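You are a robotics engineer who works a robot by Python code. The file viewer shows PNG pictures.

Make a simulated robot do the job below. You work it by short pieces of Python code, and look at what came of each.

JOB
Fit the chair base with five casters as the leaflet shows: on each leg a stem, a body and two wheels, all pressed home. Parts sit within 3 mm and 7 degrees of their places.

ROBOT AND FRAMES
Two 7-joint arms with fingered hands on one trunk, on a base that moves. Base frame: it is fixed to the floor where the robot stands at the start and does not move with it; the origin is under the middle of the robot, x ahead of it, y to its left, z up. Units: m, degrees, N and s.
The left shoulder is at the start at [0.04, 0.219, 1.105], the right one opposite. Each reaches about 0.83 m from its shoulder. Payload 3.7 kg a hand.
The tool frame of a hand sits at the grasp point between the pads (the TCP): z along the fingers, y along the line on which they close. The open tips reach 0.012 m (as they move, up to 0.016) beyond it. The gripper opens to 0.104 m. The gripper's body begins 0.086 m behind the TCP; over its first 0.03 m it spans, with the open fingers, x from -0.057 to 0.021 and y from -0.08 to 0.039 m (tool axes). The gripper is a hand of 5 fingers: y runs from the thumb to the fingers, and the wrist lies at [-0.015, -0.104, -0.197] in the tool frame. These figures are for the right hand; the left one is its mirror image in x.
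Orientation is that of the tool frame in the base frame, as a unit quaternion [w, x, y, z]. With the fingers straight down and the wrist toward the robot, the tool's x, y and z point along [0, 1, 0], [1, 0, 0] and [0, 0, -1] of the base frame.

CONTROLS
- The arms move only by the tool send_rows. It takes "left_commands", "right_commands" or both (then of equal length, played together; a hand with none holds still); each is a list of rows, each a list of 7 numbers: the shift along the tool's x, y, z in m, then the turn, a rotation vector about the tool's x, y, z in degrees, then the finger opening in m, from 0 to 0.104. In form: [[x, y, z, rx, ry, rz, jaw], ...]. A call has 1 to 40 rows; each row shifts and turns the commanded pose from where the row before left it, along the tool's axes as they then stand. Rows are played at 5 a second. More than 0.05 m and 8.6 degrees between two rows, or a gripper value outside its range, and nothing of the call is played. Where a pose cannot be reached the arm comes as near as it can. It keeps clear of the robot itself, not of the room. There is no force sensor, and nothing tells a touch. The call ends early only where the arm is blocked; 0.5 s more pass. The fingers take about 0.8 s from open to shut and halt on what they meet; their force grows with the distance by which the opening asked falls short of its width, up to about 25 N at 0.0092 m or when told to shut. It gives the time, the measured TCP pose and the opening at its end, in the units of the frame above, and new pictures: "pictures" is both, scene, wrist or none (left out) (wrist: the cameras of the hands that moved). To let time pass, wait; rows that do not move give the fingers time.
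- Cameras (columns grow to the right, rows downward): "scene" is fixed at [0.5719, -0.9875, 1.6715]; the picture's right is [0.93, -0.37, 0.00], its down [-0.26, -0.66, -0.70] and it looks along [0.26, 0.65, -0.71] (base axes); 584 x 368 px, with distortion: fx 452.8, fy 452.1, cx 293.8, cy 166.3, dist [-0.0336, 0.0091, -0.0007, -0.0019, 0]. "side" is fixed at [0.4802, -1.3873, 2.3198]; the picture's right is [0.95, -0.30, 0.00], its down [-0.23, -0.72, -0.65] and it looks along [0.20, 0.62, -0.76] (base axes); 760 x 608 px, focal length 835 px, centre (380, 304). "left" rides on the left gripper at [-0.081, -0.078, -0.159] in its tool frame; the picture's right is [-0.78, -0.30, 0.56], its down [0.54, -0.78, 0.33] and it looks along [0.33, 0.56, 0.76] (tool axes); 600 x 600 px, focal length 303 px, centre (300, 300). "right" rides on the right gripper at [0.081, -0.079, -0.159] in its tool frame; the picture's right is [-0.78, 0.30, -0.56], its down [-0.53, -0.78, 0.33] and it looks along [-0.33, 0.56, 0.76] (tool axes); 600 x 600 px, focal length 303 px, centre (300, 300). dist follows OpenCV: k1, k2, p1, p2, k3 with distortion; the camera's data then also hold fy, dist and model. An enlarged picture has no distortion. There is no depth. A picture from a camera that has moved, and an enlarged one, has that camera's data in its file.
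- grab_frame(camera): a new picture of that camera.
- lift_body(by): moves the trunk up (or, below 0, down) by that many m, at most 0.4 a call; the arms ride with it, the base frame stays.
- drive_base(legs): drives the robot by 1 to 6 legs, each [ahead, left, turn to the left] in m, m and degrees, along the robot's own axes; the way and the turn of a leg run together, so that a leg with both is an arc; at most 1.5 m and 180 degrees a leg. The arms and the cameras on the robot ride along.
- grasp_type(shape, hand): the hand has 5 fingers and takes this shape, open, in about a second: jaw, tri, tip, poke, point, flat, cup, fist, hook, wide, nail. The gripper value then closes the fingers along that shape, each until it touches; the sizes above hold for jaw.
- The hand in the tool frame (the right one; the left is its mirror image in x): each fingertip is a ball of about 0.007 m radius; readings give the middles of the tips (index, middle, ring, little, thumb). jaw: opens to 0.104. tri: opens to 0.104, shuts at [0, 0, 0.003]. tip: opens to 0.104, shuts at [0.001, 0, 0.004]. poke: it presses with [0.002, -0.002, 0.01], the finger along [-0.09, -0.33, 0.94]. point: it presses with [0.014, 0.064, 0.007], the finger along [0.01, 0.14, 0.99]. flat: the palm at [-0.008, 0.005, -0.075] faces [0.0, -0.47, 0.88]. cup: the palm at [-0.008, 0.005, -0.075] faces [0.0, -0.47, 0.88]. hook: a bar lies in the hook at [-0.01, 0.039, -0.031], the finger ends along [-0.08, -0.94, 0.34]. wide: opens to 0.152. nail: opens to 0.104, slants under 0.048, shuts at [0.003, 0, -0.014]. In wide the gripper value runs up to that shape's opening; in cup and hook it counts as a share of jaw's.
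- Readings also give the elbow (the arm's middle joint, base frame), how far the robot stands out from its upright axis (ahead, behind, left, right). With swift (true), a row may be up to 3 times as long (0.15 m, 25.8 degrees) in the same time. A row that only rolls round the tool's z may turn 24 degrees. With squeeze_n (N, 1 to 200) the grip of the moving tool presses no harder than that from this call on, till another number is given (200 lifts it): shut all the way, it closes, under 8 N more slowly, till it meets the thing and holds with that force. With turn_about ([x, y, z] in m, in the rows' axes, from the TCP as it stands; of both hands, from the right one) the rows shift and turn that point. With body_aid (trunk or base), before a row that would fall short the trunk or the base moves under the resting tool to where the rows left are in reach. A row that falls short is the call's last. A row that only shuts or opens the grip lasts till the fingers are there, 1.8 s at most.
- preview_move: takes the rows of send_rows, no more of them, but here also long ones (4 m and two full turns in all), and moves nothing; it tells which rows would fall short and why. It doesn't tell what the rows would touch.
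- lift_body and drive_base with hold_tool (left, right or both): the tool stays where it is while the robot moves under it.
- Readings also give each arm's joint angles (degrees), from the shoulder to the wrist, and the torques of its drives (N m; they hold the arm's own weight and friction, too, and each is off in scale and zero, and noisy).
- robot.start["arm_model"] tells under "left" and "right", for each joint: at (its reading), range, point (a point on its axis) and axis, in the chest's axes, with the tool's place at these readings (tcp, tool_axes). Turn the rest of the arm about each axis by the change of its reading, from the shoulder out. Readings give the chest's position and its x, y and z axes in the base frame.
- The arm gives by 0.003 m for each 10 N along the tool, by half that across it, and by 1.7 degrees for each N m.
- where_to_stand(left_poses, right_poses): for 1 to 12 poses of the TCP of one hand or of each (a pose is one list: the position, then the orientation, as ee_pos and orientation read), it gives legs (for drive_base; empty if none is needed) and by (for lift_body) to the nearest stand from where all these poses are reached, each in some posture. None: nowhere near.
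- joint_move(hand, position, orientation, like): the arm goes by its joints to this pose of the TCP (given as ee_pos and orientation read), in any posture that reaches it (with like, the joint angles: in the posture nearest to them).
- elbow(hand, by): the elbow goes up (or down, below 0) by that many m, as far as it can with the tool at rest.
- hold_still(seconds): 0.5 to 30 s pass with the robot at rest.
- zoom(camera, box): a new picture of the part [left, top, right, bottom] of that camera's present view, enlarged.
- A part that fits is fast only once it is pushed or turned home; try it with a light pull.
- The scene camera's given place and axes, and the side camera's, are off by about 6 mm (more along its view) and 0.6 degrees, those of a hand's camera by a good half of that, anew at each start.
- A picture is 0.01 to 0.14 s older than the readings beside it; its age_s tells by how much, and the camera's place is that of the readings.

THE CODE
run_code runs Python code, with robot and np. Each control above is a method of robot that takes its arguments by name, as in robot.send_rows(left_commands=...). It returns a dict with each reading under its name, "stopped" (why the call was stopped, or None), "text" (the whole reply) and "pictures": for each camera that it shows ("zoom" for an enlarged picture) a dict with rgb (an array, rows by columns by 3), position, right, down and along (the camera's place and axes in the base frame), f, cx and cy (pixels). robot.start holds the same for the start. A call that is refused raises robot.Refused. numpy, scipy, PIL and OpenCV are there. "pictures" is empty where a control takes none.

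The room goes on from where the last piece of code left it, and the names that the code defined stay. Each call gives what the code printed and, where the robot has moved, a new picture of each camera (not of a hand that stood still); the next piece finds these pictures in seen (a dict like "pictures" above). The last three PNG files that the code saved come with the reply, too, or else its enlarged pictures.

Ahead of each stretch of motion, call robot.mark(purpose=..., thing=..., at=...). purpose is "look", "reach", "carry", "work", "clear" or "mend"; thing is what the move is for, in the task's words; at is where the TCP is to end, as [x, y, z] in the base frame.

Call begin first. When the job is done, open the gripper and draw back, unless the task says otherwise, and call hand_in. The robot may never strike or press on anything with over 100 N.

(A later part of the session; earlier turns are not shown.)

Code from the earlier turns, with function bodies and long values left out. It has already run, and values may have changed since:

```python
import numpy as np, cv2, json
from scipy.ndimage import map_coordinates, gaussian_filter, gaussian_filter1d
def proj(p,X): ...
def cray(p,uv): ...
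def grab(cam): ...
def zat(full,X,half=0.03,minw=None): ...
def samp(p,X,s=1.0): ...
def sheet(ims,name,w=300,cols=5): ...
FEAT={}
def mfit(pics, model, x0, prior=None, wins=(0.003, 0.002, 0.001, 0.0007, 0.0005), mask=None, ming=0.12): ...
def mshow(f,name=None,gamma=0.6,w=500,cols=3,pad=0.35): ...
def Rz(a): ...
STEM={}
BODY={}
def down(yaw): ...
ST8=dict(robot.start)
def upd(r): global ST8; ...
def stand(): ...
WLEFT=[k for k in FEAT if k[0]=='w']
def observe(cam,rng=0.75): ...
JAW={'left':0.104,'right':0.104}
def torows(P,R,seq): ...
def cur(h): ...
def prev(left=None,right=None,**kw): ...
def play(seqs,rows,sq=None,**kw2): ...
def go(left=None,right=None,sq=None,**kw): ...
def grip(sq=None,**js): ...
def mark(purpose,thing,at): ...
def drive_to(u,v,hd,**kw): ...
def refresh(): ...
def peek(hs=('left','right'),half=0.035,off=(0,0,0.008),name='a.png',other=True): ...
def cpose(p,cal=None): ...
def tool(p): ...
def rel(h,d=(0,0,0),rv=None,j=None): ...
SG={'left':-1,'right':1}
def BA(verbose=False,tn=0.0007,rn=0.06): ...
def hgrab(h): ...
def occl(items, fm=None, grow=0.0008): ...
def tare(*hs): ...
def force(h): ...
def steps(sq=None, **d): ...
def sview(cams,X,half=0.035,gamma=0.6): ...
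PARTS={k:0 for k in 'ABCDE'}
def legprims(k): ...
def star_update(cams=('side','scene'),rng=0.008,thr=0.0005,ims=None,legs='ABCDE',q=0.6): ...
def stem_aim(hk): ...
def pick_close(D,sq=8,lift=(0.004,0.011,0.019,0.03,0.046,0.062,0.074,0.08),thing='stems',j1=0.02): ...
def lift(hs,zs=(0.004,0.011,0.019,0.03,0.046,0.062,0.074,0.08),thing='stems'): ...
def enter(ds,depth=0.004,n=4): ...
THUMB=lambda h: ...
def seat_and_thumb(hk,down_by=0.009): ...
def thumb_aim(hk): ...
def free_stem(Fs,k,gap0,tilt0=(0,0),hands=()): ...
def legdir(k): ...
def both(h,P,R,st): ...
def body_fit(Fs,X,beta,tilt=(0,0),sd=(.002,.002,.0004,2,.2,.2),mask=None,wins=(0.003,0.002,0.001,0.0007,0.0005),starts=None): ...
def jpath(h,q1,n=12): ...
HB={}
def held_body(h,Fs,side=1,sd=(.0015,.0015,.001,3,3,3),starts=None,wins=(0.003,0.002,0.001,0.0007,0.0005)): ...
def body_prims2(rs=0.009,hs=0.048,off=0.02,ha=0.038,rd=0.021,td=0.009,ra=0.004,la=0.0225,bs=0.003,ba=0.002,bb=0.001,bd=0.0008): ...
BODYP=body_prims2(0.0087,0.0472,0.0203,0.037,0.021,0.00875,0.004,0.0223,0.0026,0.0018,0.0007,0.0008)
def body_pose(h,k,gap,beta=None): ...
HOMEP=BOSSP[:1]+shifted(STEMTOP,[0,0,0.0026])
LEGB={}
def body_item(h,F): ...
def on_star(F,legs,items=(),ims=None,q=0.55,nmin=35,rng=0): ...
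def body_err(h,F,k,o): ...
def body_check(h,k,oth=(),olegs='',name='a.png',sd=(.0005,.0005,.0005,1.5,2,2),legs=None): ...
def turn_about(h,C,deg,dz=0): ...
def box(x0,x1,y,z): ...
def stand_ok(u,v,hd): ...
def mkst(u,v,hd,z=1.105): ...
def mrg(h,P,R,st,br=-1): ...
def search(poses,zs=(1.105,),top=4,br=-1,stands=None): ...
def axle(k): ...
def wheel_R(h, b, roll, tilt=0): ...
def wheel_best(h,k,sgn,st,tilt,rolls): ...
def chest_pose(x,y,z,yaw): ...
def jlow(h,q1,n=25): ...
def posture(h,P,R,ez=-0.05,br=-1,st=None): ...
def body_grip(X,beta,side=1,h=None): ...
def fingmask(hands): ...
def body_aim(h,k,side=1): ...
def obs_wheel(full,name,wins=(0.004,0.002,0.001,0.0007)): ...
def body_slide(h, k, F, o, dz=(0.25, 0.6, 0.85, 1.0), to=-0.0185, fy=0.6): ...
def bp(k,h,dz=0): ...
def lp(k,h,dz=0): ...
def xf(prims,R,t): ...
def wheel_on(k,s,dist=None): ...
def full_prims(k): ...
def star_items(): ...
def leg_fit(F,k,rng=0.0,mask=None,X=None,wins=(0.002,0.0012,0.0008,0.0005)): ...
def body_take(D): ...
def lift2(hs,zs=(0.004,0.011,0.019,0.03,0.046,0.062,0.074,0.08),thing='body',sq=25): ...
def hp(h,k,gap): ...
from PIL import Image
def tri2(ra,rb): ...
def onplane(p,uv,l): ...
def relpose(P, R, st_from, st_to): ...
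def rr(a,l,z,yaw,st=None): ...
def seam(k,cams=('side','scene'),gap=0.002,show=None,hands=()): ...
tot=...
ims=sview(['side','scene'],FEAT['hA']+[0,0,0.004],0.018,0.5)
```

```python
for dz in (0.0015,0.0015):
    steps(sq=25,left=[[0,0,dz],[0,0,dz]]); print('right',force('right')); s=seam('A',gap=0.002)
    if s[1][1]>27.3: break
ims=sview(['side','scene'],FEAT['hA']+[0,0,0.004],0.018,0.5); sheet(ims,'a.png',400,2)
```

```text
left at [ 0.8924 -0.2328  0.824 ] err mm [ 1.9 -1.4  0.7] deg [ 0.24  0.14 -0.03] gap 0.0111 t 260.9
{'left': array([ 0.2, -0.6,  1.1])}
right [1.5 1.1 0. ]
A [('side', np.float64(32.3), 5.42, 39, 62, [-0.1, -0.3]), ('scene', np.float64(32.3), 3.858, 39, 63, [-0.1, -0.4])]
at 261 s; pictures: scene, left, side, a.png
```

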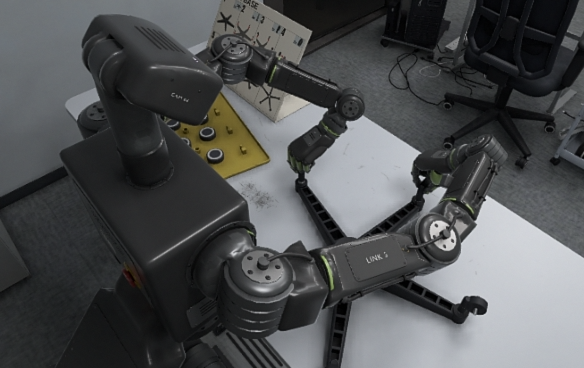

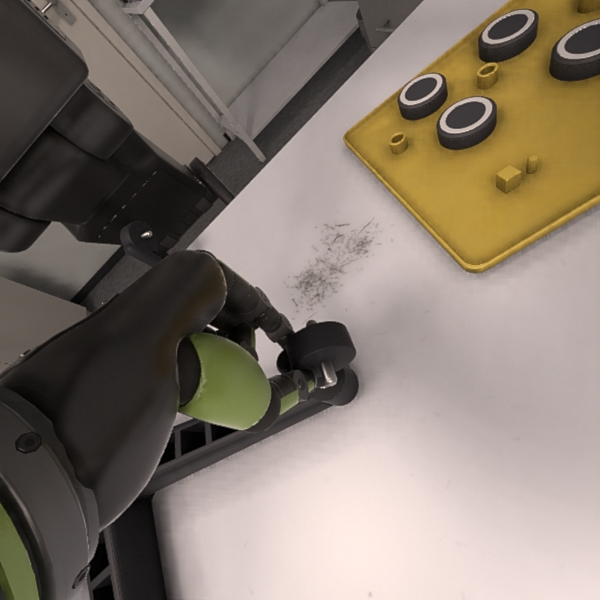

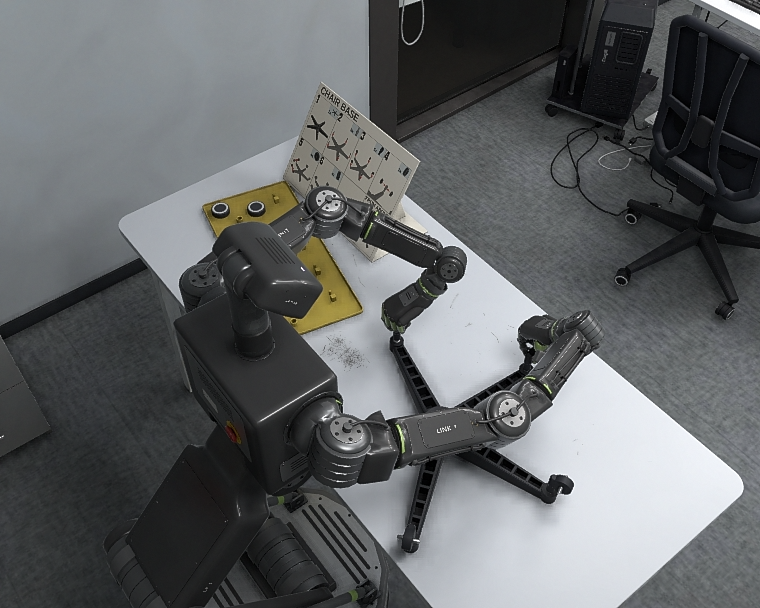

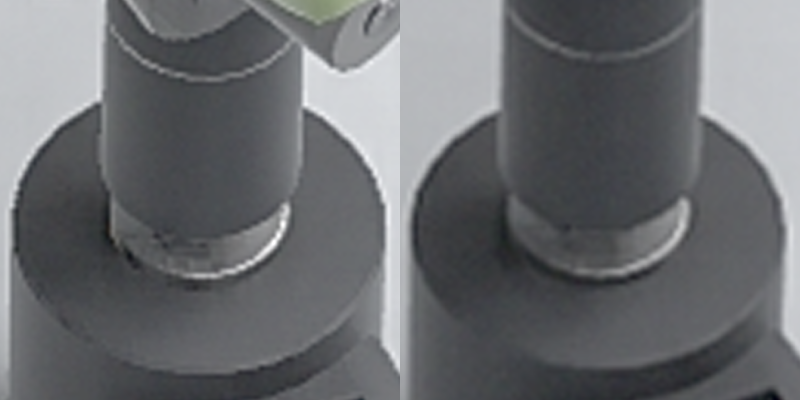

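```python
mark('mend','body',cur('left')[0]-[0,0,0.006])
steps(sq=25,left=[[0,0,-z] for z in(0.003,0.006,0.009,0.012,0.014,0.014)]); seam('A')
steps(sq=25,left=[[0,0,z] for z in(0.004,0.008,0.0098,0.0098)]); seam('A'); seam('B')
Fl,ol,dl=body_check('left','A',['right','side','scene'],olegs='A',name='c.png',sd=(.0005,.0005,.006,1.5,2,3))
```

```text
left at [ 0.8919 -0.2333  0.8162] err mm [ 1.4 -1.9  6.9] deg [ 0.25 -0.03  0.12] gap 0.0113 t 262.1
{'left': array([  0.1,  -0.9, -16.3])}
A [('side', np.float64(26.35), 5.368, 29, 62, [-0.0, -0.3]), ('scene', np.float64(26.2), 3.377, 40, 63, [-0.1, -0.3])]
left at [ 0.8898 -0.2331  0.8182] err mm [-0.7 -1.7 -0.9] deg [ 0.24  0.14 -0.03] gap 0.0113 t 263.0
{'left': array([ 0.1, -1.1,  1.3])}
A [('side', np.float64(25.9), 7.228, 36, 62, [-0.1, -0.3]), ('scene', np.float64(25.9), 3.976, 37, 63, [-0.1, -0.4])]
B [('side', np.float64(26.05), 6.697, 37, 63, [-0.6, -0.1]), ('scene', np.float64(25.9), 4.178, 28, 63, [-0.2, -0.5])]
left A [-0.5  0.4] 29 30 x | 
right A [0.1 0.9] 50 61  | 
left shift [ 0.2 -0.  -0.5] roll,pitch,yaw [-1.1 -0.3  0.6] socket in tool [ 6.3 -1.7 40.7] up [-0.015 -0.002  1.   ] 339 661
left A socket - pin top [ -0.3   0.4 -22.2] up [-0.015 -0.002  1.   ] yaw off 0.5
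at 263 s; pictures: scene, left, side, c.png
```

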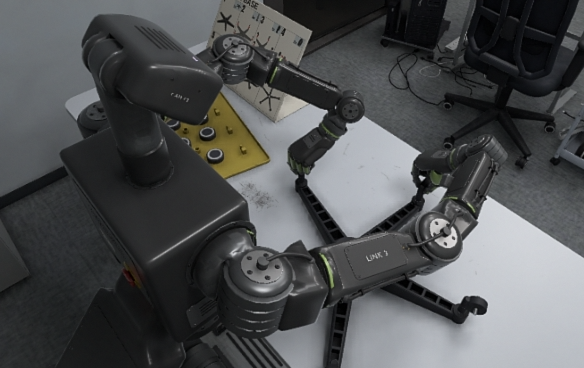

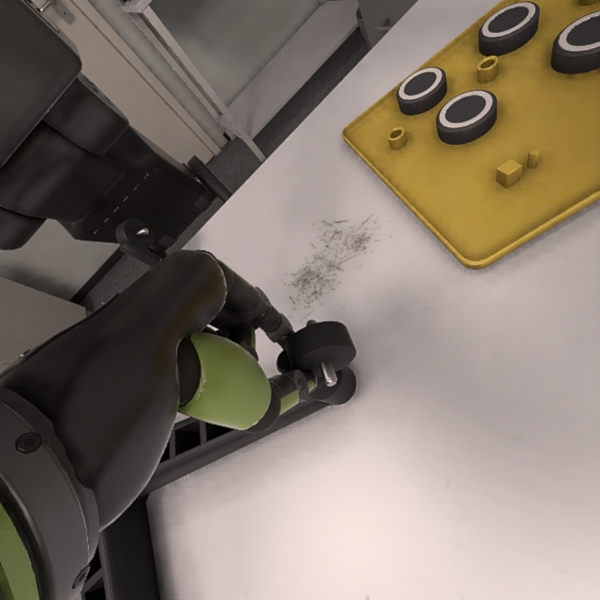

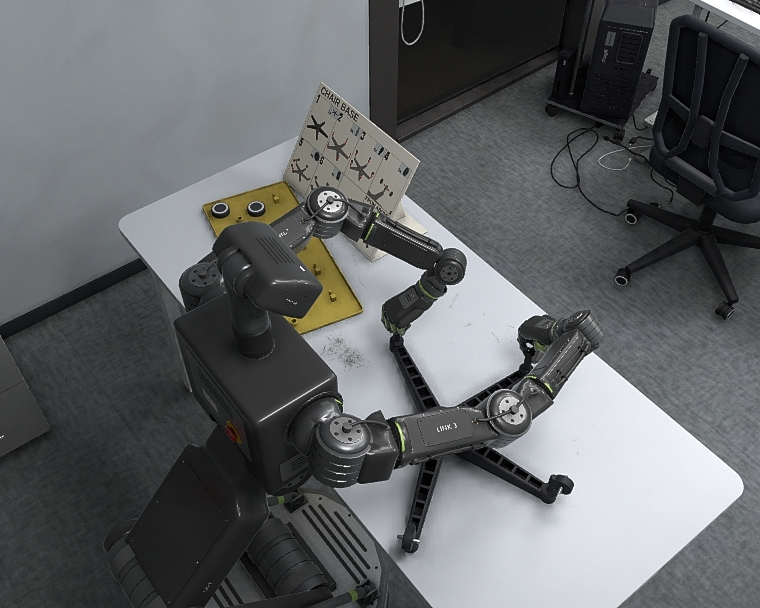

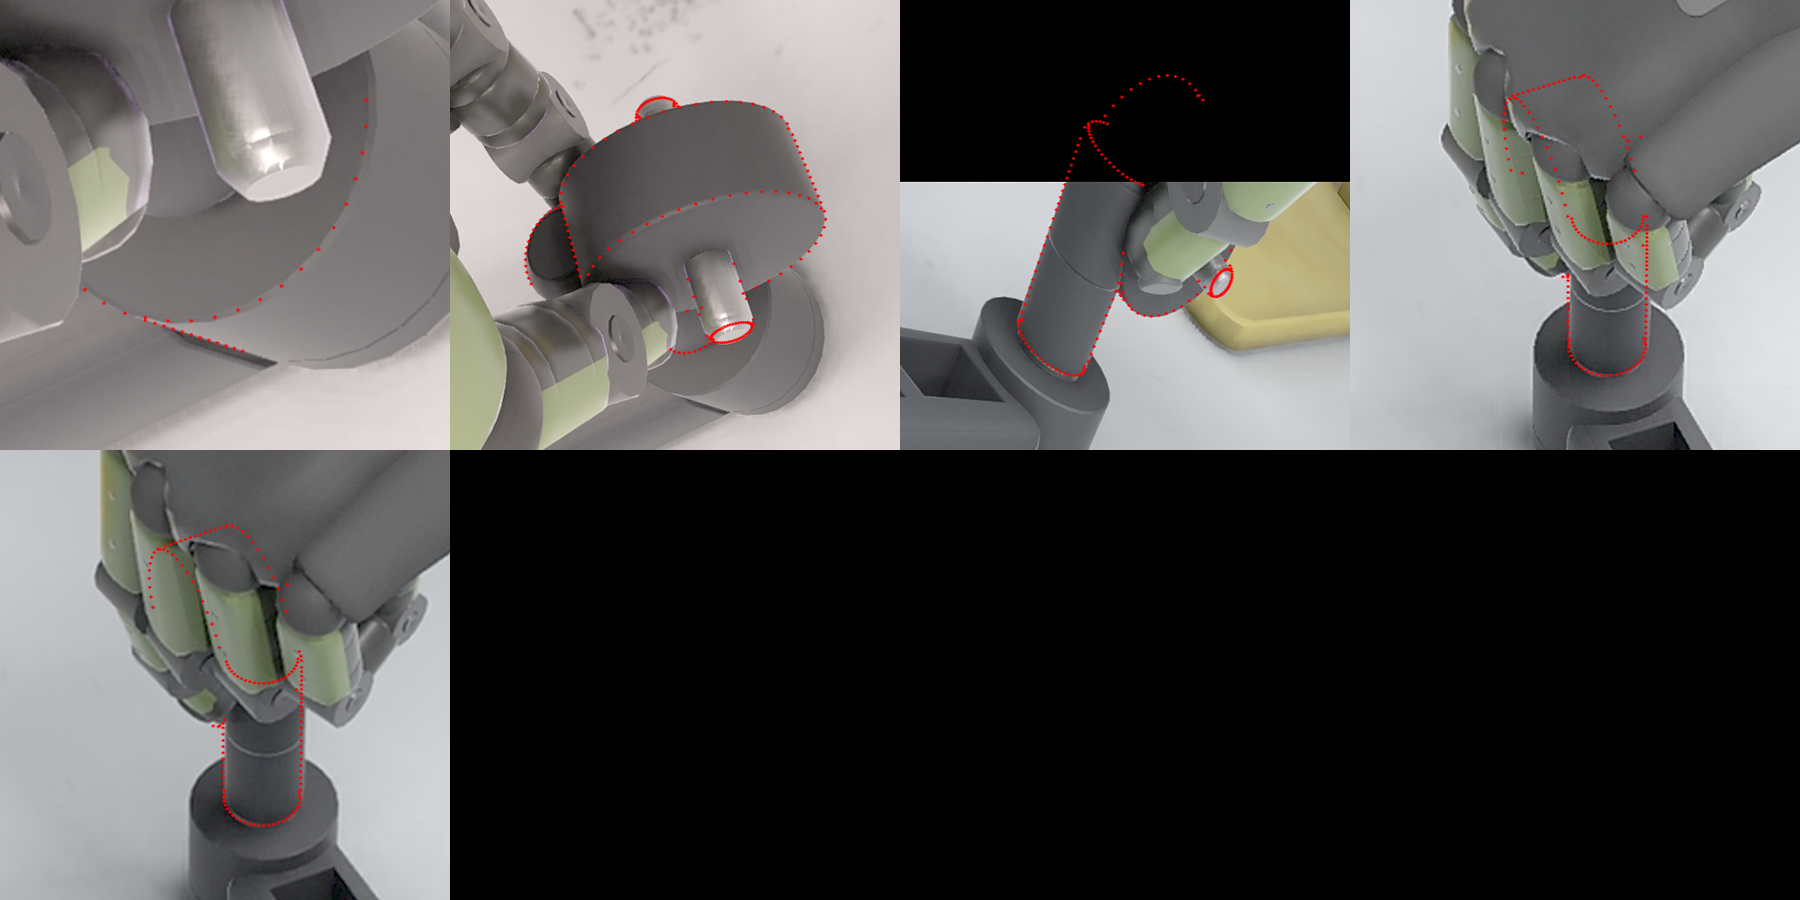

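```python
mark('work','body',cur('left')[0]+[0,0,0.0012])
steps(sq=25,left=[[0,0,0.0012],[0,0,0.0012]]); s=seam('A')
if s[1][1]<27:
    mark('clear','bodies',cur('right')[0]+[0,0,0.06])
    seqs={'left':[rel('left',(0,0,-0.0025),j=0)]}; play(seqs,{'left':torows(*cur('left'),seqs['left'])})
    grip(left=0.036,right=0.036)
    LEGB['A']=(legdir('A')+0.5,0.002); LEGB['B']=(legdir('B')-2,0.002); PARTS['A']=PARTS['B']=2; HB.clear()
def wpick(n,h,yaw,dz=0): return (h,FEAT[n]+[0,0,-0.002+dz],down(yaw))
def wfit(k,h,roll,d=0.022,tilt=0):
    C,a=axle(k); s=SIDE[k][h]; b=-s*a; R=wheel_R(h,b,roll,tilt); return (h,C-b*d,R)
SIDE={'E':{'left':-1,'right':1},'D':{'left':-1,'right':1},'A':{'left':1,'right':-1},'B':{'left':1,'right':-1},'C':{'left':1,'right':-1}}
for k in 'ABCDE': print(k,axle(k)[0].round(3),axle(k)[1].round(2))
sts=[(u,v,hd) for u in(0.08,0.12,0.16,0.2,0.24) for v in np.arange(-0.44,-0.1,0.04) for hd in range(-25,20,5)]
sts=[s for s in sts if stand_ok(*s)]
for rl,rr_ in((0,0),(20,20),(0,30),(30,30),(30,60)):
    ps=[wfit('E',h,r,d) for h,r in(('left',rl),('right',rr_)) for d in(0.02,0.06)]+[wpick('wn0','right',30),wpick('wn2','left',-20),wpick('wf3','left',-20),wpick('wf0','right',30)]
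    print(rl,rr_,search(ps,stands=sts,top=3))
```

```text
left at [ 0.8897 -0.2332  0.8185] err mm [-0.8 -1.8 -1.8] deg [ 0.24  0.14 -0.03] gap 0.0112 t 263.5
{'left': array([-0.4,  0.2,  5.2])}
A [('side', np.float64(25.7), 6.593, 34, 62, [-0.2, -0.2]), ('scene', np.float64(25.75), 3.27, 39, 63, [-0.1, -0.4])]
left at [ 0.8898 -0.233   0.8183] err mm [-0.7 -1.6  0.5] deg [ 0.24  0.14 -0.03] gap 0.0112 t 263.9
left at [ 0.8899 -0.2328  0.8185] err mm [-0.6 -1.4  0.7] deg [ 0.24  0.14 -0.03] gap 0.0368 t 266.0
right at [ 1.153  -0.4033  0.8195] err mm [ 0.3 -0.8  0.2] deg [0.07 0.16 0.03] gap 0.0376 t 266.0
A [ 0.89  -0.216  0.815] [-1.   -0.06  0.  ]
B [ 1.168 -0.398  0.815] [-0.32  0.95  0.  ]
C [ 1.082 -0.717  0.815] [0.73 0.69 0.  ]
D [ 0.75  -0.734  0.815] [ 0.83 -0.55  0.  ]
E [ 0.632 -0.424  0.815] [-0.25 -0.97  0.  ]
0 0 [(26, 0.16, -0.28, 5.0, 1.105), (24, 0.16, -0.32, 10.0, 1.105), (23, 0.16, -0.28, 10.0, 1.105)]
20 20 [(27, 0.16, -0.28, 10.0, 1.105), (26, 0.16, -0.28, 5.0, 1.105), (26, 0.12, -0.28, 10.0, 1.105)]
0 30 [(26, 0.16, -0.28, 5.0, 1.105), (23, 0.16, -0.28, 10.0, 1.105), (22, 0.2, -0.28, 10.0, 1.105)]
30 30 [(27, 0.12, -0.28, 10.0, 1.105), (26, 0.16, -0.28, 10.0, 1.105), (26, 0.16, -0.28, 5.0, 1.105)]
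30 60 [(27, 0.16, -0.28, 10.0, 1.105), (27, 0.12, -0.28, 10.0, 1.105), (26, 0.16, -0.28, 5.0, 1.105)]
at 266 s; pictures: scene, right, left, side, 1378_zoom.png, 1380_zoom.png
```

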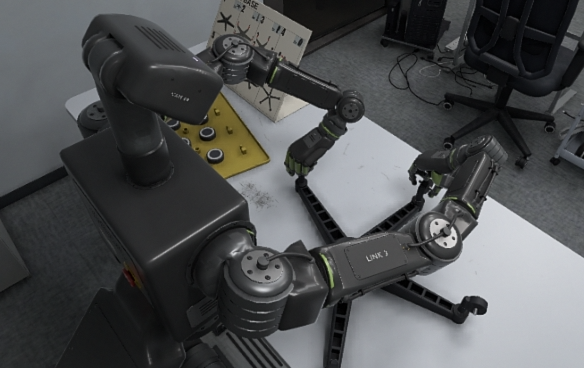

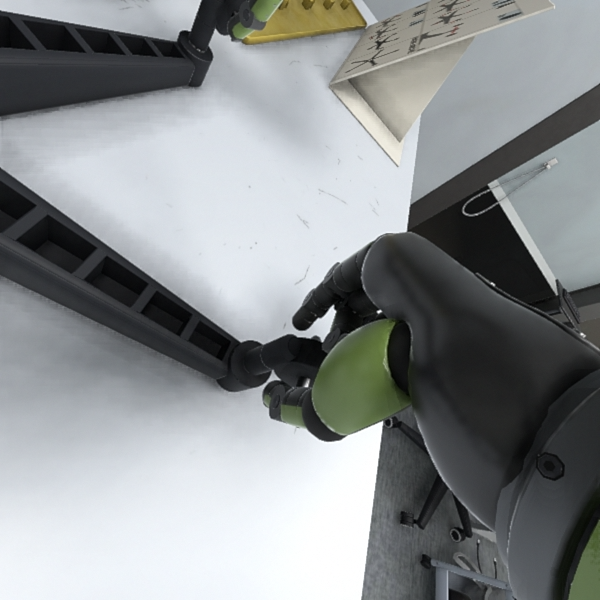

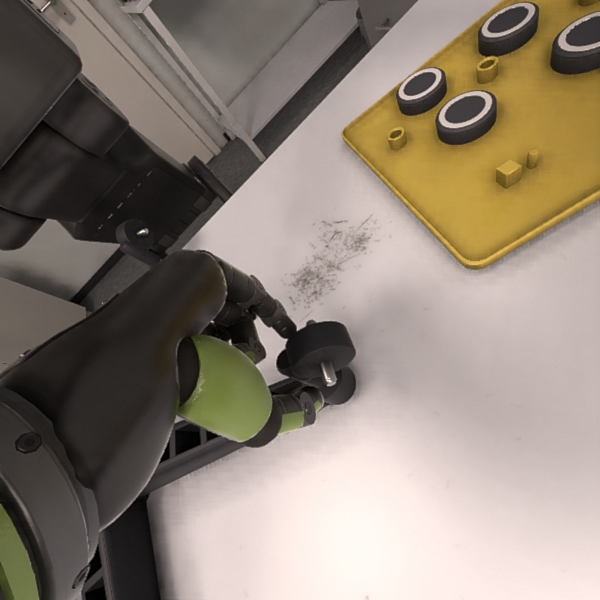

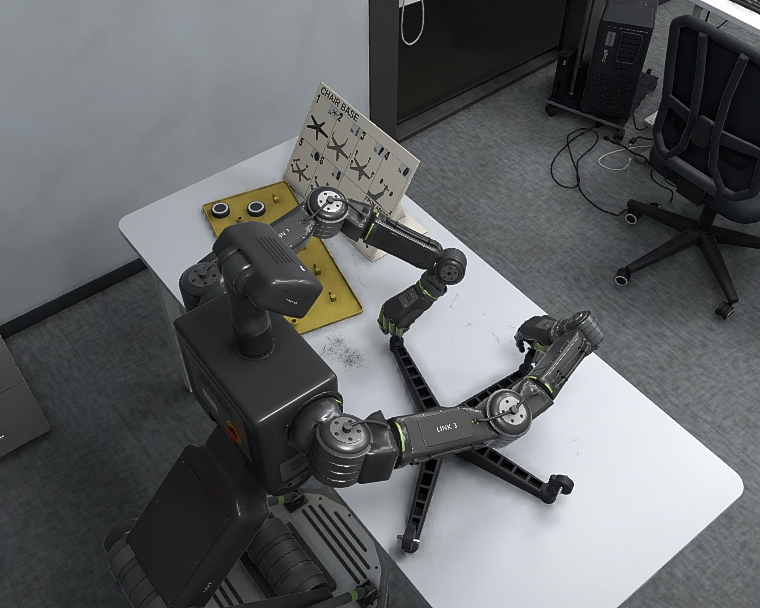

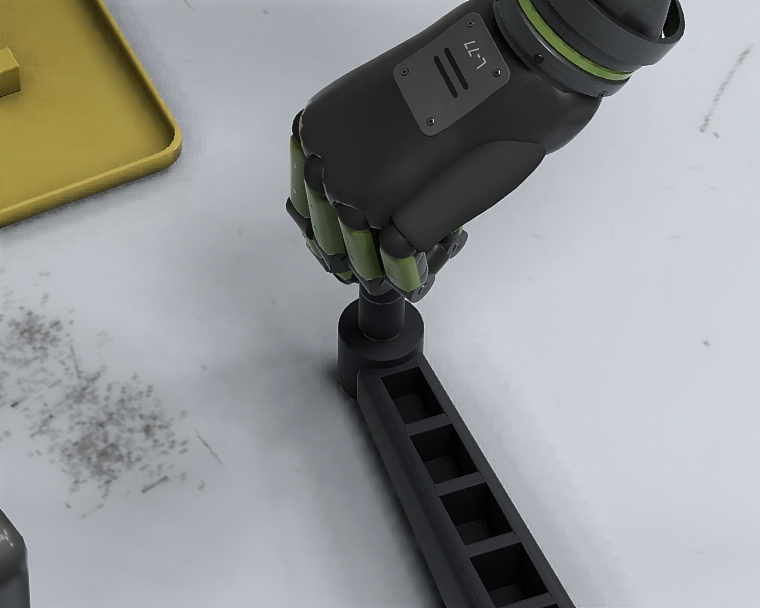

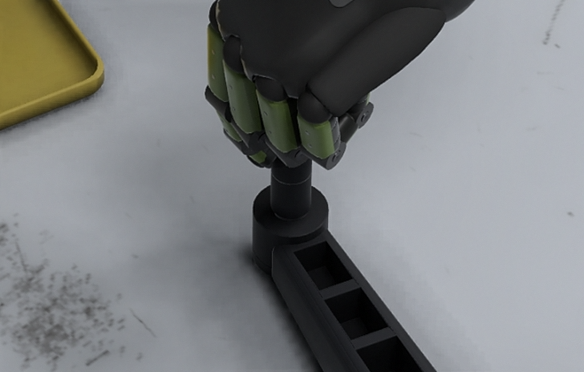

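```python
Pl,Rl_=cur('left'); Pr,Rr_=cur('right')
L1=[(Pl+[0,0,0.04],Rl_,0.038),rr(0.44,0.14,0.895,-165)+(0.05,),rr(0.47,0.20,0.90,-110)+(0.07,),rr(0.44,0.32,0.89,-35)+(0.104,)]
R1=[(Pr+[0,0,0.04],Rr_,0.038),rr(0.56,-0.15,0.895,70)+(0.05,),rr(0.46,-0.08,0.90,45)+(0.07,),rr(0.42,0.03,0.89,35)+(0.104,)]
r=prev(L1,R1)
if 'every row' in r['text']:
    mark('clear','bodies',R1[-1][0]); go(L1,R1)
    mark('reach','wheels',FEAT['wn0'])
    for h in('left','right'): upd(robot.grasp_type(shape='tri',hand=h)); JAW[h]=0.104; print(h,(np.array(ST8[h+'_fingertips'])*1000).round(1).tolist())
    drive_to(0.16,-0.28,8)
    ims=[]; star_update(('side','scene'),rng=0.003,q=0.55)
    Fs=[grab('side'),grab('scene')]
    for k in 'ABCDE':
        f=body_fit(Fs,FEAT['h'+k]+[0,0,0.002],LEGB[k][0],sd=(.001,.001,.001,5,.2,.2)); print(k,((f['x'][:3]-FEAT['h'+k])*1000).round(1),f['x'][3].round(1),round(legdir(k),1),f['n'],f['N']); ims+=mshow(f,w=300,gamma=0.5)[:1]; BF=globals().setdefault('BF',{}); BF[k]=f
    sheet(ims,'a.png',300,5)
```

```text
25 rows: every row is in reach
left fingertips at the last pose, as now bent (base frame): [[0.857, -0.043, 0.886], [0.831, -0.026, 0.938], [0.832, -0.01, 0.945], [0.834, 0.001, 0.952], [0.807, -0.029, 0.887]]
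right fingertips at the last pose, as now bent (base frame): [[0.926, -0.294, 0.887], [0.918, -0.324, 0.938], [0.929, -0.336, 0.946], [0.937, -0.343, 0.953], [0.898, -0.337, 0.888]]
left at [ 0.8329 -0.037   0.8894] err mm [ 1.2 -1.7 -0.6] deg [-0.18 -0.14 -0.19] gap 0.1018 t 272.1
right at [ 0.9129 -0.3172  0.8906] err mm [ 1.2 -2.5  0.6] deg [-0.18  0.18  0.06] gap 0.0949 t 272.1
left [[-8.3, 56.7, 3.4], [9.0, 53.8, 4.5], [25.2, -6.6, -55.0], [36.5, -8.2, -61.7], [0.4, -58.9, 2.3]]
right [[8.2, 56.5, 3.3], [-9.2, 52.9, 4.5], [-26.0, -7.0, -54.8], [-35.8, -7.8, -62.2], [-0.3, -59.4, 2.2]]
stand uv [ 0.1559 -0.2782  1.1094] 8.3
side A [0.3 0.1] 194 325  | side B [-0.5  0.9] 147 317 x | side C [0.1 0. ] 217 300  | side D [-0.2  0.4] 184 276  | side E [0.2 0.3] 183 299  | scene A [0.3 0.2] 199 319  | scene B [-0.3  0.9] 131 318 x | scene C [0.2 0.1] 201 299  | scene E [0.  0.3] 172 295  | 
star moved [0.3 0.2 0.1 0.2 0.3] turn -0.03 resid [0.1 0.1 0.3 0.  0.  0.2 0.2]
A [ 0.1 -0.1  2.3] 93.1 92.8 333 517
B [-0.5  0.2  2.5] 20.2 20.8 343 510
C [ 0.1 -0.   2.2] -46.5 -51.2 364 488
D [-0.1  0.2  2.3] -123.9 -123.2 168 246
E [0.1 0.4 2. ] 165.2 164.9 294 480
at 288 s; pictures: scene, right, left, side, a.png
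```

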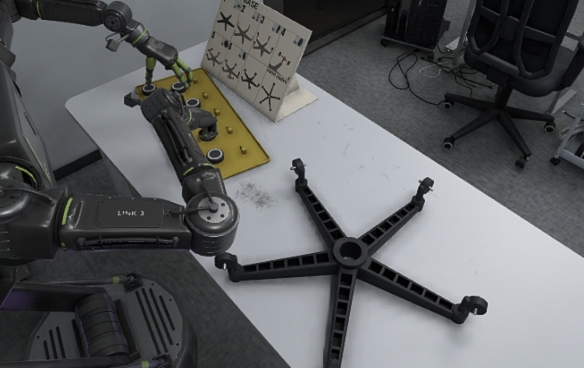

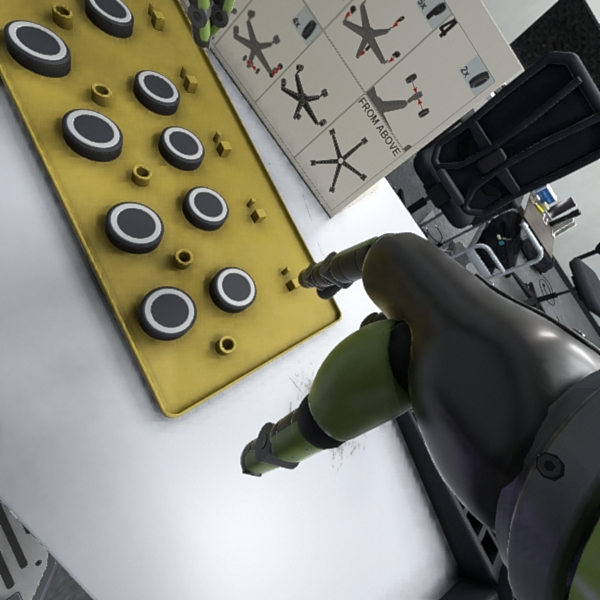

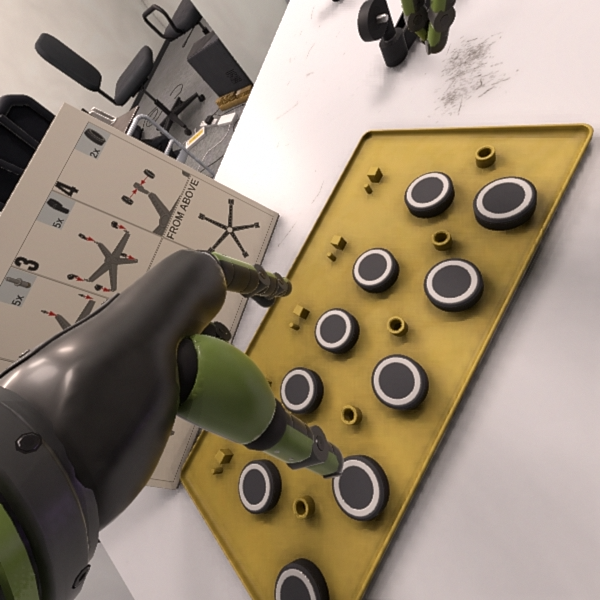

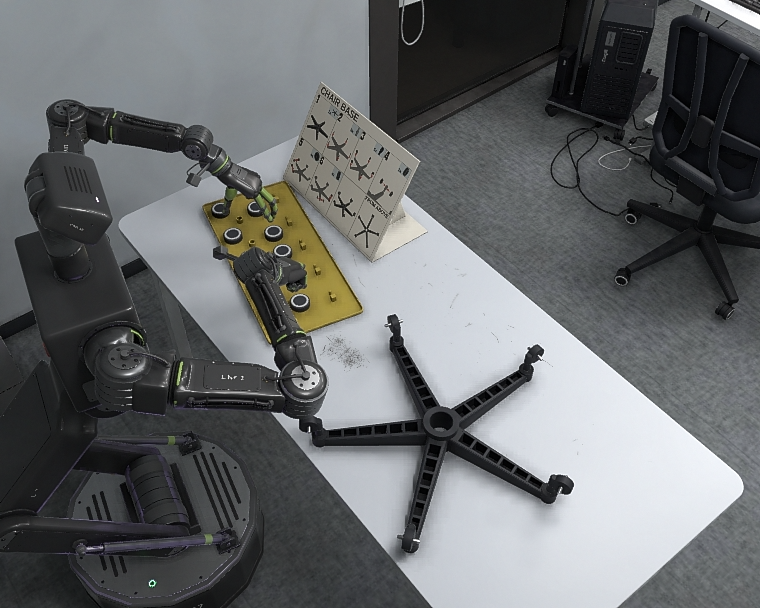

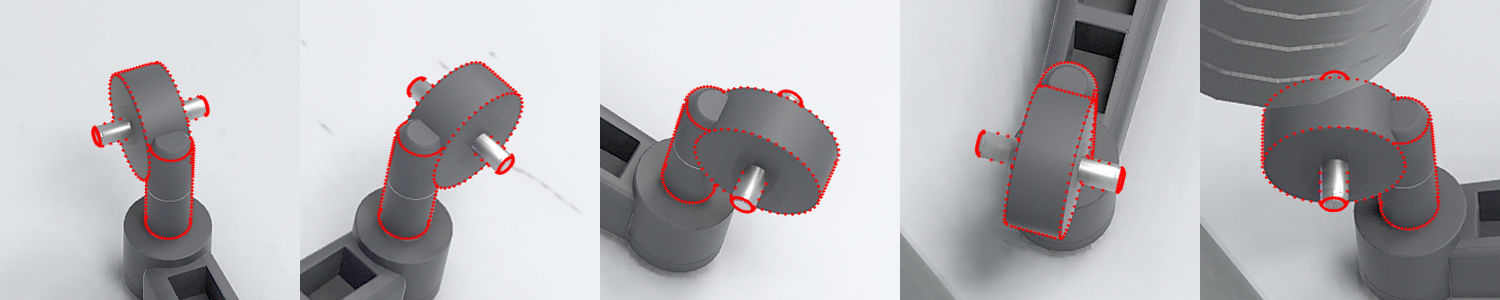

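```python
for k in 'ABCDE': LEGB[k]=(float(BF[k]['x'][3]),0.0023)
Fl=hgrab('left'); Fr=hgrab('right'); observe('left',0.45); observe('right',0.45); BA(); refresh()
def topview(F,x0=0.53,x1=0.85,y0=-0.16,y1=0.44,z=0.750,s=0.0005):
    ys=np.arange(y1,y0,-s); xs=np.arange(x1,x0,-s); G=np.stack([*np.meshgrid(xs,ys,indexing='ij'),np.full((len(xs),len(ys)),z)],-1)
    uv=proj(F,G.reshape(-1,3)).reshape(len(xs),len(ys),2).astype(np.float32)
    im=cv2.remap(F['rgb'],uv[...,0]-0.5,uv[...,1]-0.5,cv2.INTER_CUBIC); return np.ascontiguousarray(im),(lambda X:(int((y1-X[1])/s),int((x1-X[0])/s)))
im,px=topview(Fl); im2,_=topview(Fr)
for I in(im,im2):
    for n in WLEFT: cv2.circle(I,px(FEAT[n]),50,(255,0,0),1); cv2.putText(I,n,px(FEAT[n]),0,0.5,(255,255,0))
    for k in STEM: cv2.circle(I,px(STEM[k]),18,(0,0,255),1); cv2.circle(I,px(BODY[k]),7,(0,0,255),1)
    for x in np.arange(0.55,0.85,0.05): cv2.putText(I,'%.2f'%x,(0,px([x,0])[1]),0,0.4,(255,0,0)); cv2.line(I,(30,px([x,0])[1]),(50,px([x,0])[1]),(255,0,0))
Image.fromarray(np.vstack([im,im2])).save('a.png')
for F,uv in((Fr,(172,415)),(Fr,(340,318)),(Fl,(590,127)),(Fl,(367,132)),(Fl,(182,478))):
    o,d=cray(F,uv); print((o+d*(0.752-o[2])/d[2]).round(3))
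```

```text
left wn0(-0.2,1.1) wf0(-0.1,0.9) wn1(0.1,0.9) wf1(0.0,0.7) wn2(0.1,0.6) wf2(0.0,0.6) wn3(0.3,0.5) wf3(0.1,0.5) wf4(0.3,0.4)
right wn0(-0.3,0.4) wf0(-0.4,0.4) wn1(-0.4,0.4) wf1(-0.4,0.5) wn2(-0.5,0.6) wf2(-0.4,0.7)
[ 0.61  -0.134  0.752]
[ 0.845 -0.103  0.752]
[ 0.609 -0.136  0.752]
[ 0.848 -0.104  0.752]
[0.773 0.425 0.752]
at 294 s; pictures: a.png
```

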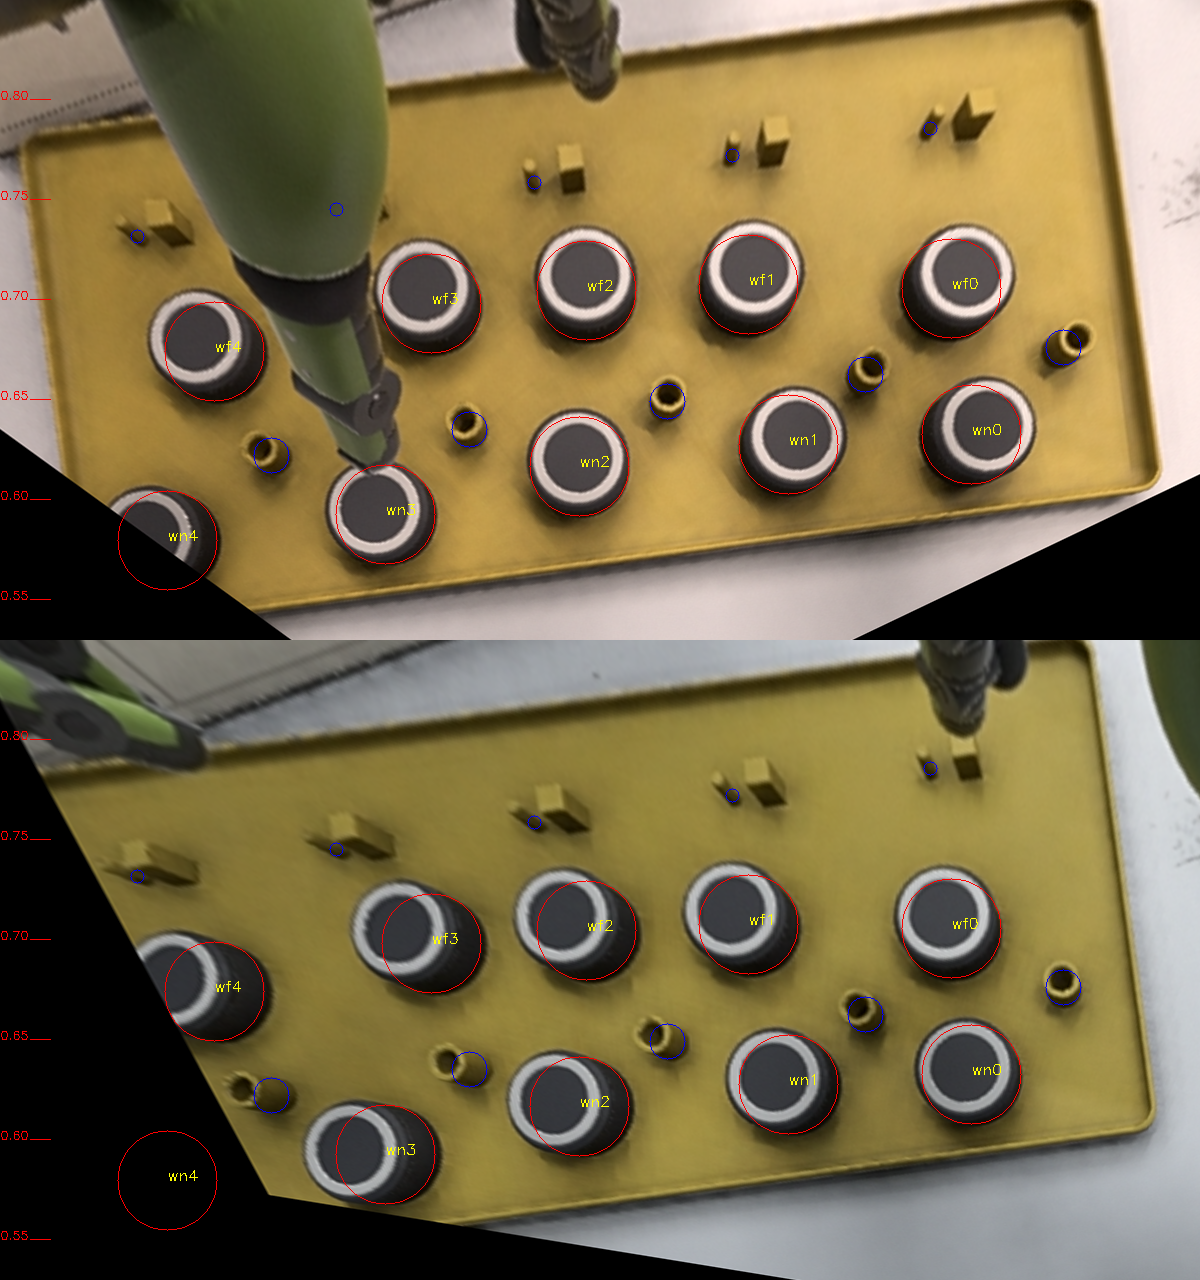

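```python
TC=np.array([0.609,-0.135]); TX=np.array([np.cos(np.radians(7.7)),np.sin(np.radians(7.7))]); TY=np.array([-TX[1],TX[0]])
def wclear(n,h,yaw,left=None,j=0.062):
    R=down(yaw); X=FEAT[n]; s=SG[h]
    tips=[X+R@np.array(t) for t in([0.0083*s,j/2+0.0065,0],[-0.009*s,j/2+0.0035,0],[0,-j/2-0.006,0])]
    ob=[(FEAT[m][:2],0.027) for m in (left or WLEFT) if m!=n]+[(STEM[k][:2],0.010) for k in STEM]+[(BODY[k][:2],0.004) for k in BODY]+[(BODY[k][:2]+0.0203*Rz(BODY[k][3])[:2,0],0.010) for k in BODY]
    c=min(np.linalg.norm(t[:2]-o)-r-0.008 for t in tips for o,r in ob)
    for t in tips:
        a,b=(t[:2]-TC)@TX,(t[:2]-TC)@TY; c=min(c,a-0.004-0.006,0.239-a-0.01,b-0.01,0.535-b-0.01)
    return c
left=list(WLEFT); ys=range(-70,101,10); print(' '*12,' '.join('%4d'%y for y in ys))
for pair in(('wn0','wf3'),('wn1','wn3'),('wf0','wn2'),('wf1','wf4'),('wf2','wn4')):
    for h,n in zip(('right','left'),pair): print('%-6s%-6s'%(h,n),' '.join('%4d'%round(wclear(n,h,y,left)*1000) for y in ys))
    for n in pair: left.remove(n)
print()
for h,n in(('right','wn0'),('left','wf3'),('right','wn1'),('left','wn3'),('left','wn2'),('right','wf0')):
    print('%-6s%-6s'%(h,n),' '.join('%4d'%round(min(mrg(*wpick(n,h,y,dz),stand()) for dz in(0,0.08))) for y in ys))
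```

```text
-70  -60  -50  -40  -30  -20  -10    0   10   20   30   40   50   60   70   80   90  100
right wn0       9    7    6    0   -4   -7  -10  -11  -12  -11   -9   -6   -2    3    7    7   10   14
left  wf3       5    6   10   15   21   16   10    6    3    4    3    0    2    6   11    8    6    6
right wn1      -3   -5   -2   -1   -2    0   -2   -4   -4   -3   -1    2    5    8   10   11   11   10
left  wn3       8    6    5    0   -4   -8  -10  -12  -12  -11   -9   -6   -2    3    8    8   11   15
right wf0      14    9    6    6    9   13   19   25   30   26   20   15   11    9    9   13   17   11
left  wn2       1    2    0   -2    1    3    1   -1   -1    0    2    5    5    5    5    2    2    6
right wf1      12   16   19   16   13   12   14   15   15   18   18   21   16   12    8    7    9   11
left  wf4      34   36   32   26   20   15   11   10    9    5    4    6   11   16   22   29   34   33
right wf2      35   28   22   15    9    4    1    2    5    4    5    9   14   17   22   28   34   40
left  wn4      -2    0    3    2   -2   -6   -8  -10  -10   -9   -7   -4   -1    1   -1   -2   -2   -4

right wn0       0    2    5    7   10   13   16   20   23   27   31   34   36   37   38   39   38   37
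left  wf3      40   46   51   58   56   51   47   43   40   39   38   38   38   34   30   26   23   22
right wn1     -99  -99  -20  -13   -8   -4    0    4    8   11   14   17   19   21   22   22   21   20
left  wn3      43   46   48   44   39   35   31   27   24   22   20   19   20   21   23   23   20   17
left  wn2      45   41   36   32   28   24   21   18   16   15   15   15   17   19   21   20   19   14
right wf0     -99   -4    1    6   10   13   17   20   24   27   30   32   33   34   35   34   33   30
at 294 s; pictures: none, as the robot has not moved
```

```python
WOFF=np.array([0,-0.0012,0])
def wgrip(n,yaw,dz=0,zb=0.006):
    R=down(yaw); return FEAT[n]+[0,0,-0.0075+zb+dz]-R@WOFF,R
PICK={'right':('wf0',10),'left':('wf3',-30)}
W={}
for h,(n,y) in PICK.items():
    P,R=wgrip(n,y,0.026); W[h]=[(P+[0,0,0.035],R,0.07),(P,R,0.064)]
r=prev(W['left'],W['right'],dec=5)
def wheel_aim(PICK):
    Fs={h:hgrab(h) for h in PICK}
    for h in PICK: observe(h,0.33)
    BA(); D={}
    for h,(n,y) in PICK.items():
        T=np.array(ST8[h+'_fingertips']); zb=(T[0,2]+T[1,2])/4+T[4,2]/2; P,R=tool(Fs[h]); D[h]=wgrip(n,y,0,zb)[0]-P
        print(h,n,'tips',(T[[0,1,4]]*1000).round(1).tolist(),'move',(D[h]*1000).round(1))
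    return D
if 'every row' in r['text']:
    mark('reach','wheels',wgrip(*PICK['right'])[0]); go(W['left'],W['right'],dec=5)
    D=wheel_aim(PICK); peek(half=0.055,off=(0,0,0.02))
```

```text
9 rows: every row is in reach
left fingertips at the last pose, as now bent (base frame): [[0.745, 0.189, 0.784], [0.755, 0.202, 0.783], [0.706, 0.249, 0.843], [0.711, 0.259, 0.85], [0.648, 0.253, 0.786]]
right fingertips at the last pose, as now bent (base frame): [[0.762, -0.017, 0.785], [0.767, -0.034, 0.784], [0.704, -0.061, 0.843], [0.705, -0.072, 0.85], [0.649, -0.046, 0.786]]
left at [0.6981 0.2236 0.788 ] err mm [-1.4 -0.2  0.1] deg [0.35 0.07 0.1 ] gap 0.063 t 298.2
right at [ 0.7072 -0.0353  0.7889] err mm [0.3 0.  1. ] deg [ 0.16  0.01 -0.02] gap 0.0634 t 298.2
right wn0(0.2,-0.2) wf0(0.6,-0.1) wf1(0.9,0.4)
left wf0(-0.8,0.4) wf1(-0.6,0.1) wn2(-0.8,0.0) wf2(-0.6,0.1) wf3(-0.8,0.2) wf4(-0.7,0.4)
right wf0 tips [[9.0, 38.7, 4.2], [-9.3, 38.7, 3.6], [0.2, -39.2, 2.4]] move [  0.5   0.4 -28.4]
left wf3 tips [[-8.5, 37.7, 4.3], [8.4, 37.9, 4.2], [0.0, -37.9, 3.7]] move [  0.5   0.3 -27.7]
at 298 s; pictures: scene, right, left, side, a.png
```

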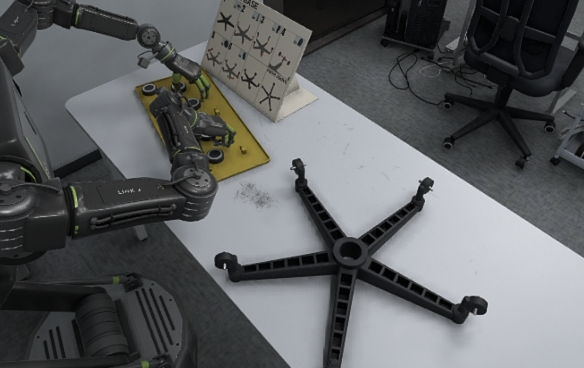

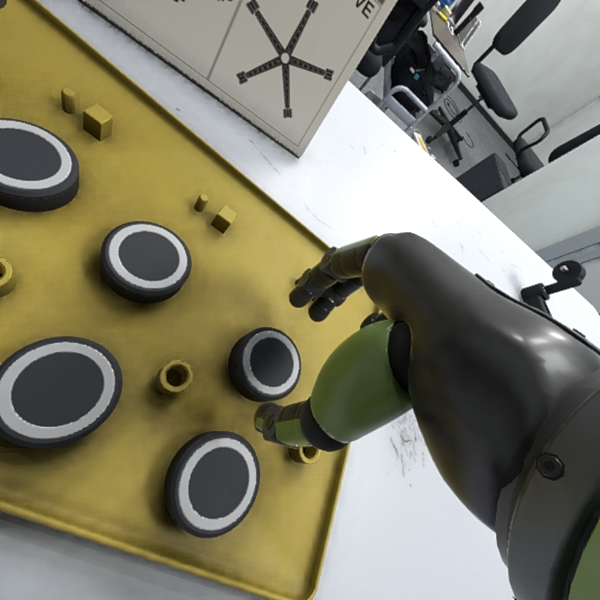

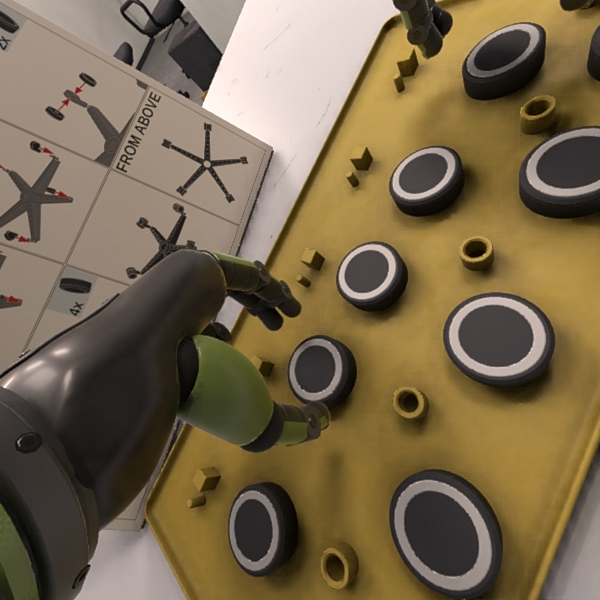

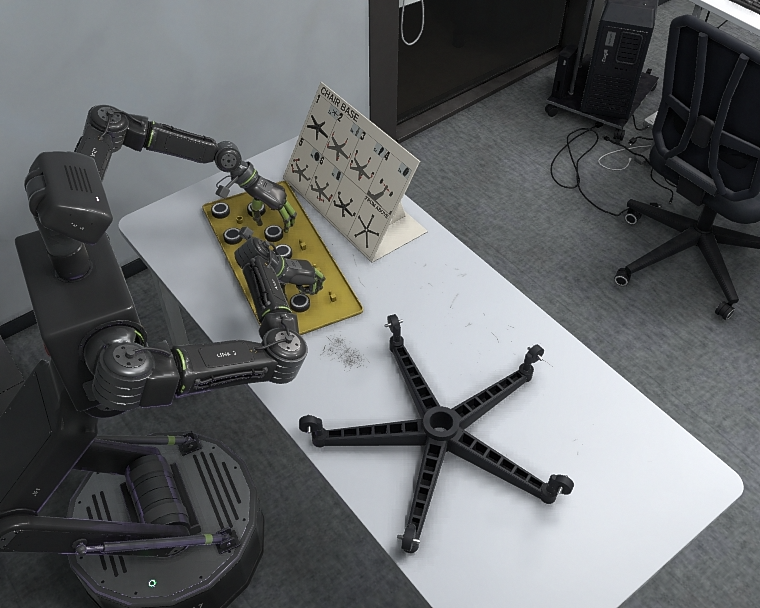

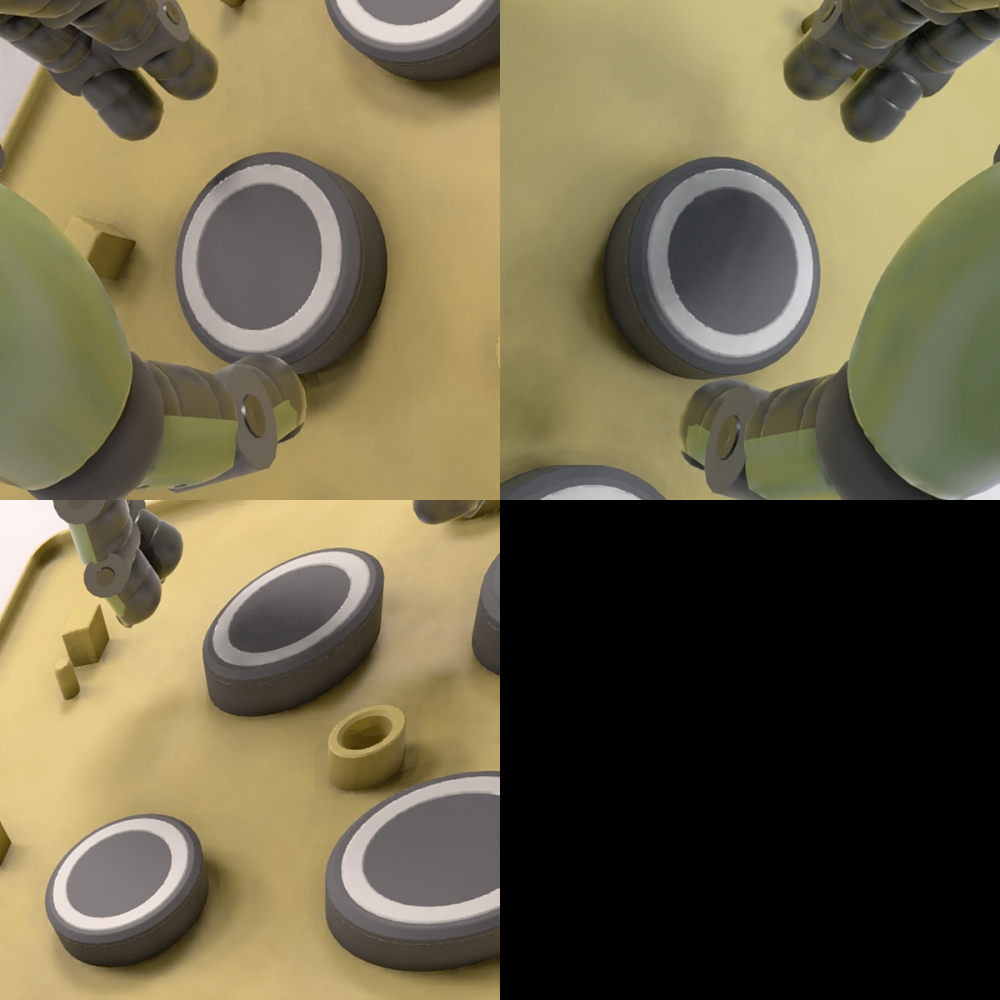

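```python
ys=range(-50,71,5); print(' '*12,' '.join('%4d'%y for y in ys))
for h,(n,y) in PICK.items():
    for j in(0.062,0.056): print('%-6s%-6s'%(h,n),' '.join('%4d'%round(wclear(n,h,y,None,j)*1000) for y in ys))
```

```text
-50  -45  -40  -35  -30  -25  -20  -15  -10   -5    0    5   10   15   20   25   30   35   40   45   50   55   60   65   70
right wf0       6    6    6    7    9   11   10    7    5    4    3    2    2    2    4    5    7    9   12   12   11    9    9    9    9
right wf0       9    9    9   10   11   13   12   10    8    6    5    5    5    5    6    8    9   11   14   15   13   12   12   12   12
left  wf3      10   13   15   18   21   19   16   13   10    8    6    4    3    3    4    5    3    1    0    1    2    3    6    8   11
left  wf3      12   14   16   19   22   19   16   14   11   10    8    7    6    6    7    7    5    4    3    3    4    5    7   10   12
at 298 s; pictures: none, as the robot has not moved
```

```python
for h in D: D[h]=D[h]-cur(h)[1]@[0,0.0012,0]
WOFF=np.array([0,0.0,0])
def wheel_take(D,sq=10):
    fr=(0.12,0.35,0.65,0.88,1.0,1.0); js=(0.058,0.057,0.057,0.057,0.057,0.054)
    seqs={h:[rel(h,np.r_[D[h][:2]*min(1,t*3),D[h][2]*t],j=j) for t,j in zip(fr,js)]+[rel(h,D[h],j=0)] for h in D}
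    r=play(seqs,{h:torows(*cur(h),seqs[h]) for h in seqs},sq=sq)
    for h in D: print(h,((np.array(r[h+'_fingertips'])[[0,1,4]])*1000).round(1).tolist())
wheel_take(D)
for h,(n,y) in PICK.items(): WLEFT.remove(n)
peek(half=0.055,off=(0,0,0.005))
```

```text
right at [ 0.7059 -0.0344  0.7603] err mm [-0.4  0.8  0.8] deg [ 0.16  0.01 -0.02] gap 0.0437 t 301.1
left at [0.6997 0.2247 0.7596] err mm [ 0.8 -0.  -0.6] deg [0.3  0.17 0.26] gap 0.0433 t 301.1
right [[9.0, 29.7, 3.0], [-9.6, 29.1, 4.6], [-0.2, -30.2, 3.4]]
left [[-8.7, 28.8, 4.0], [9.0, 27.4, 3.8], [0.2, -29.8, 3.3]]
at 301 s; pictures: scene, right, left, side, a.png
```

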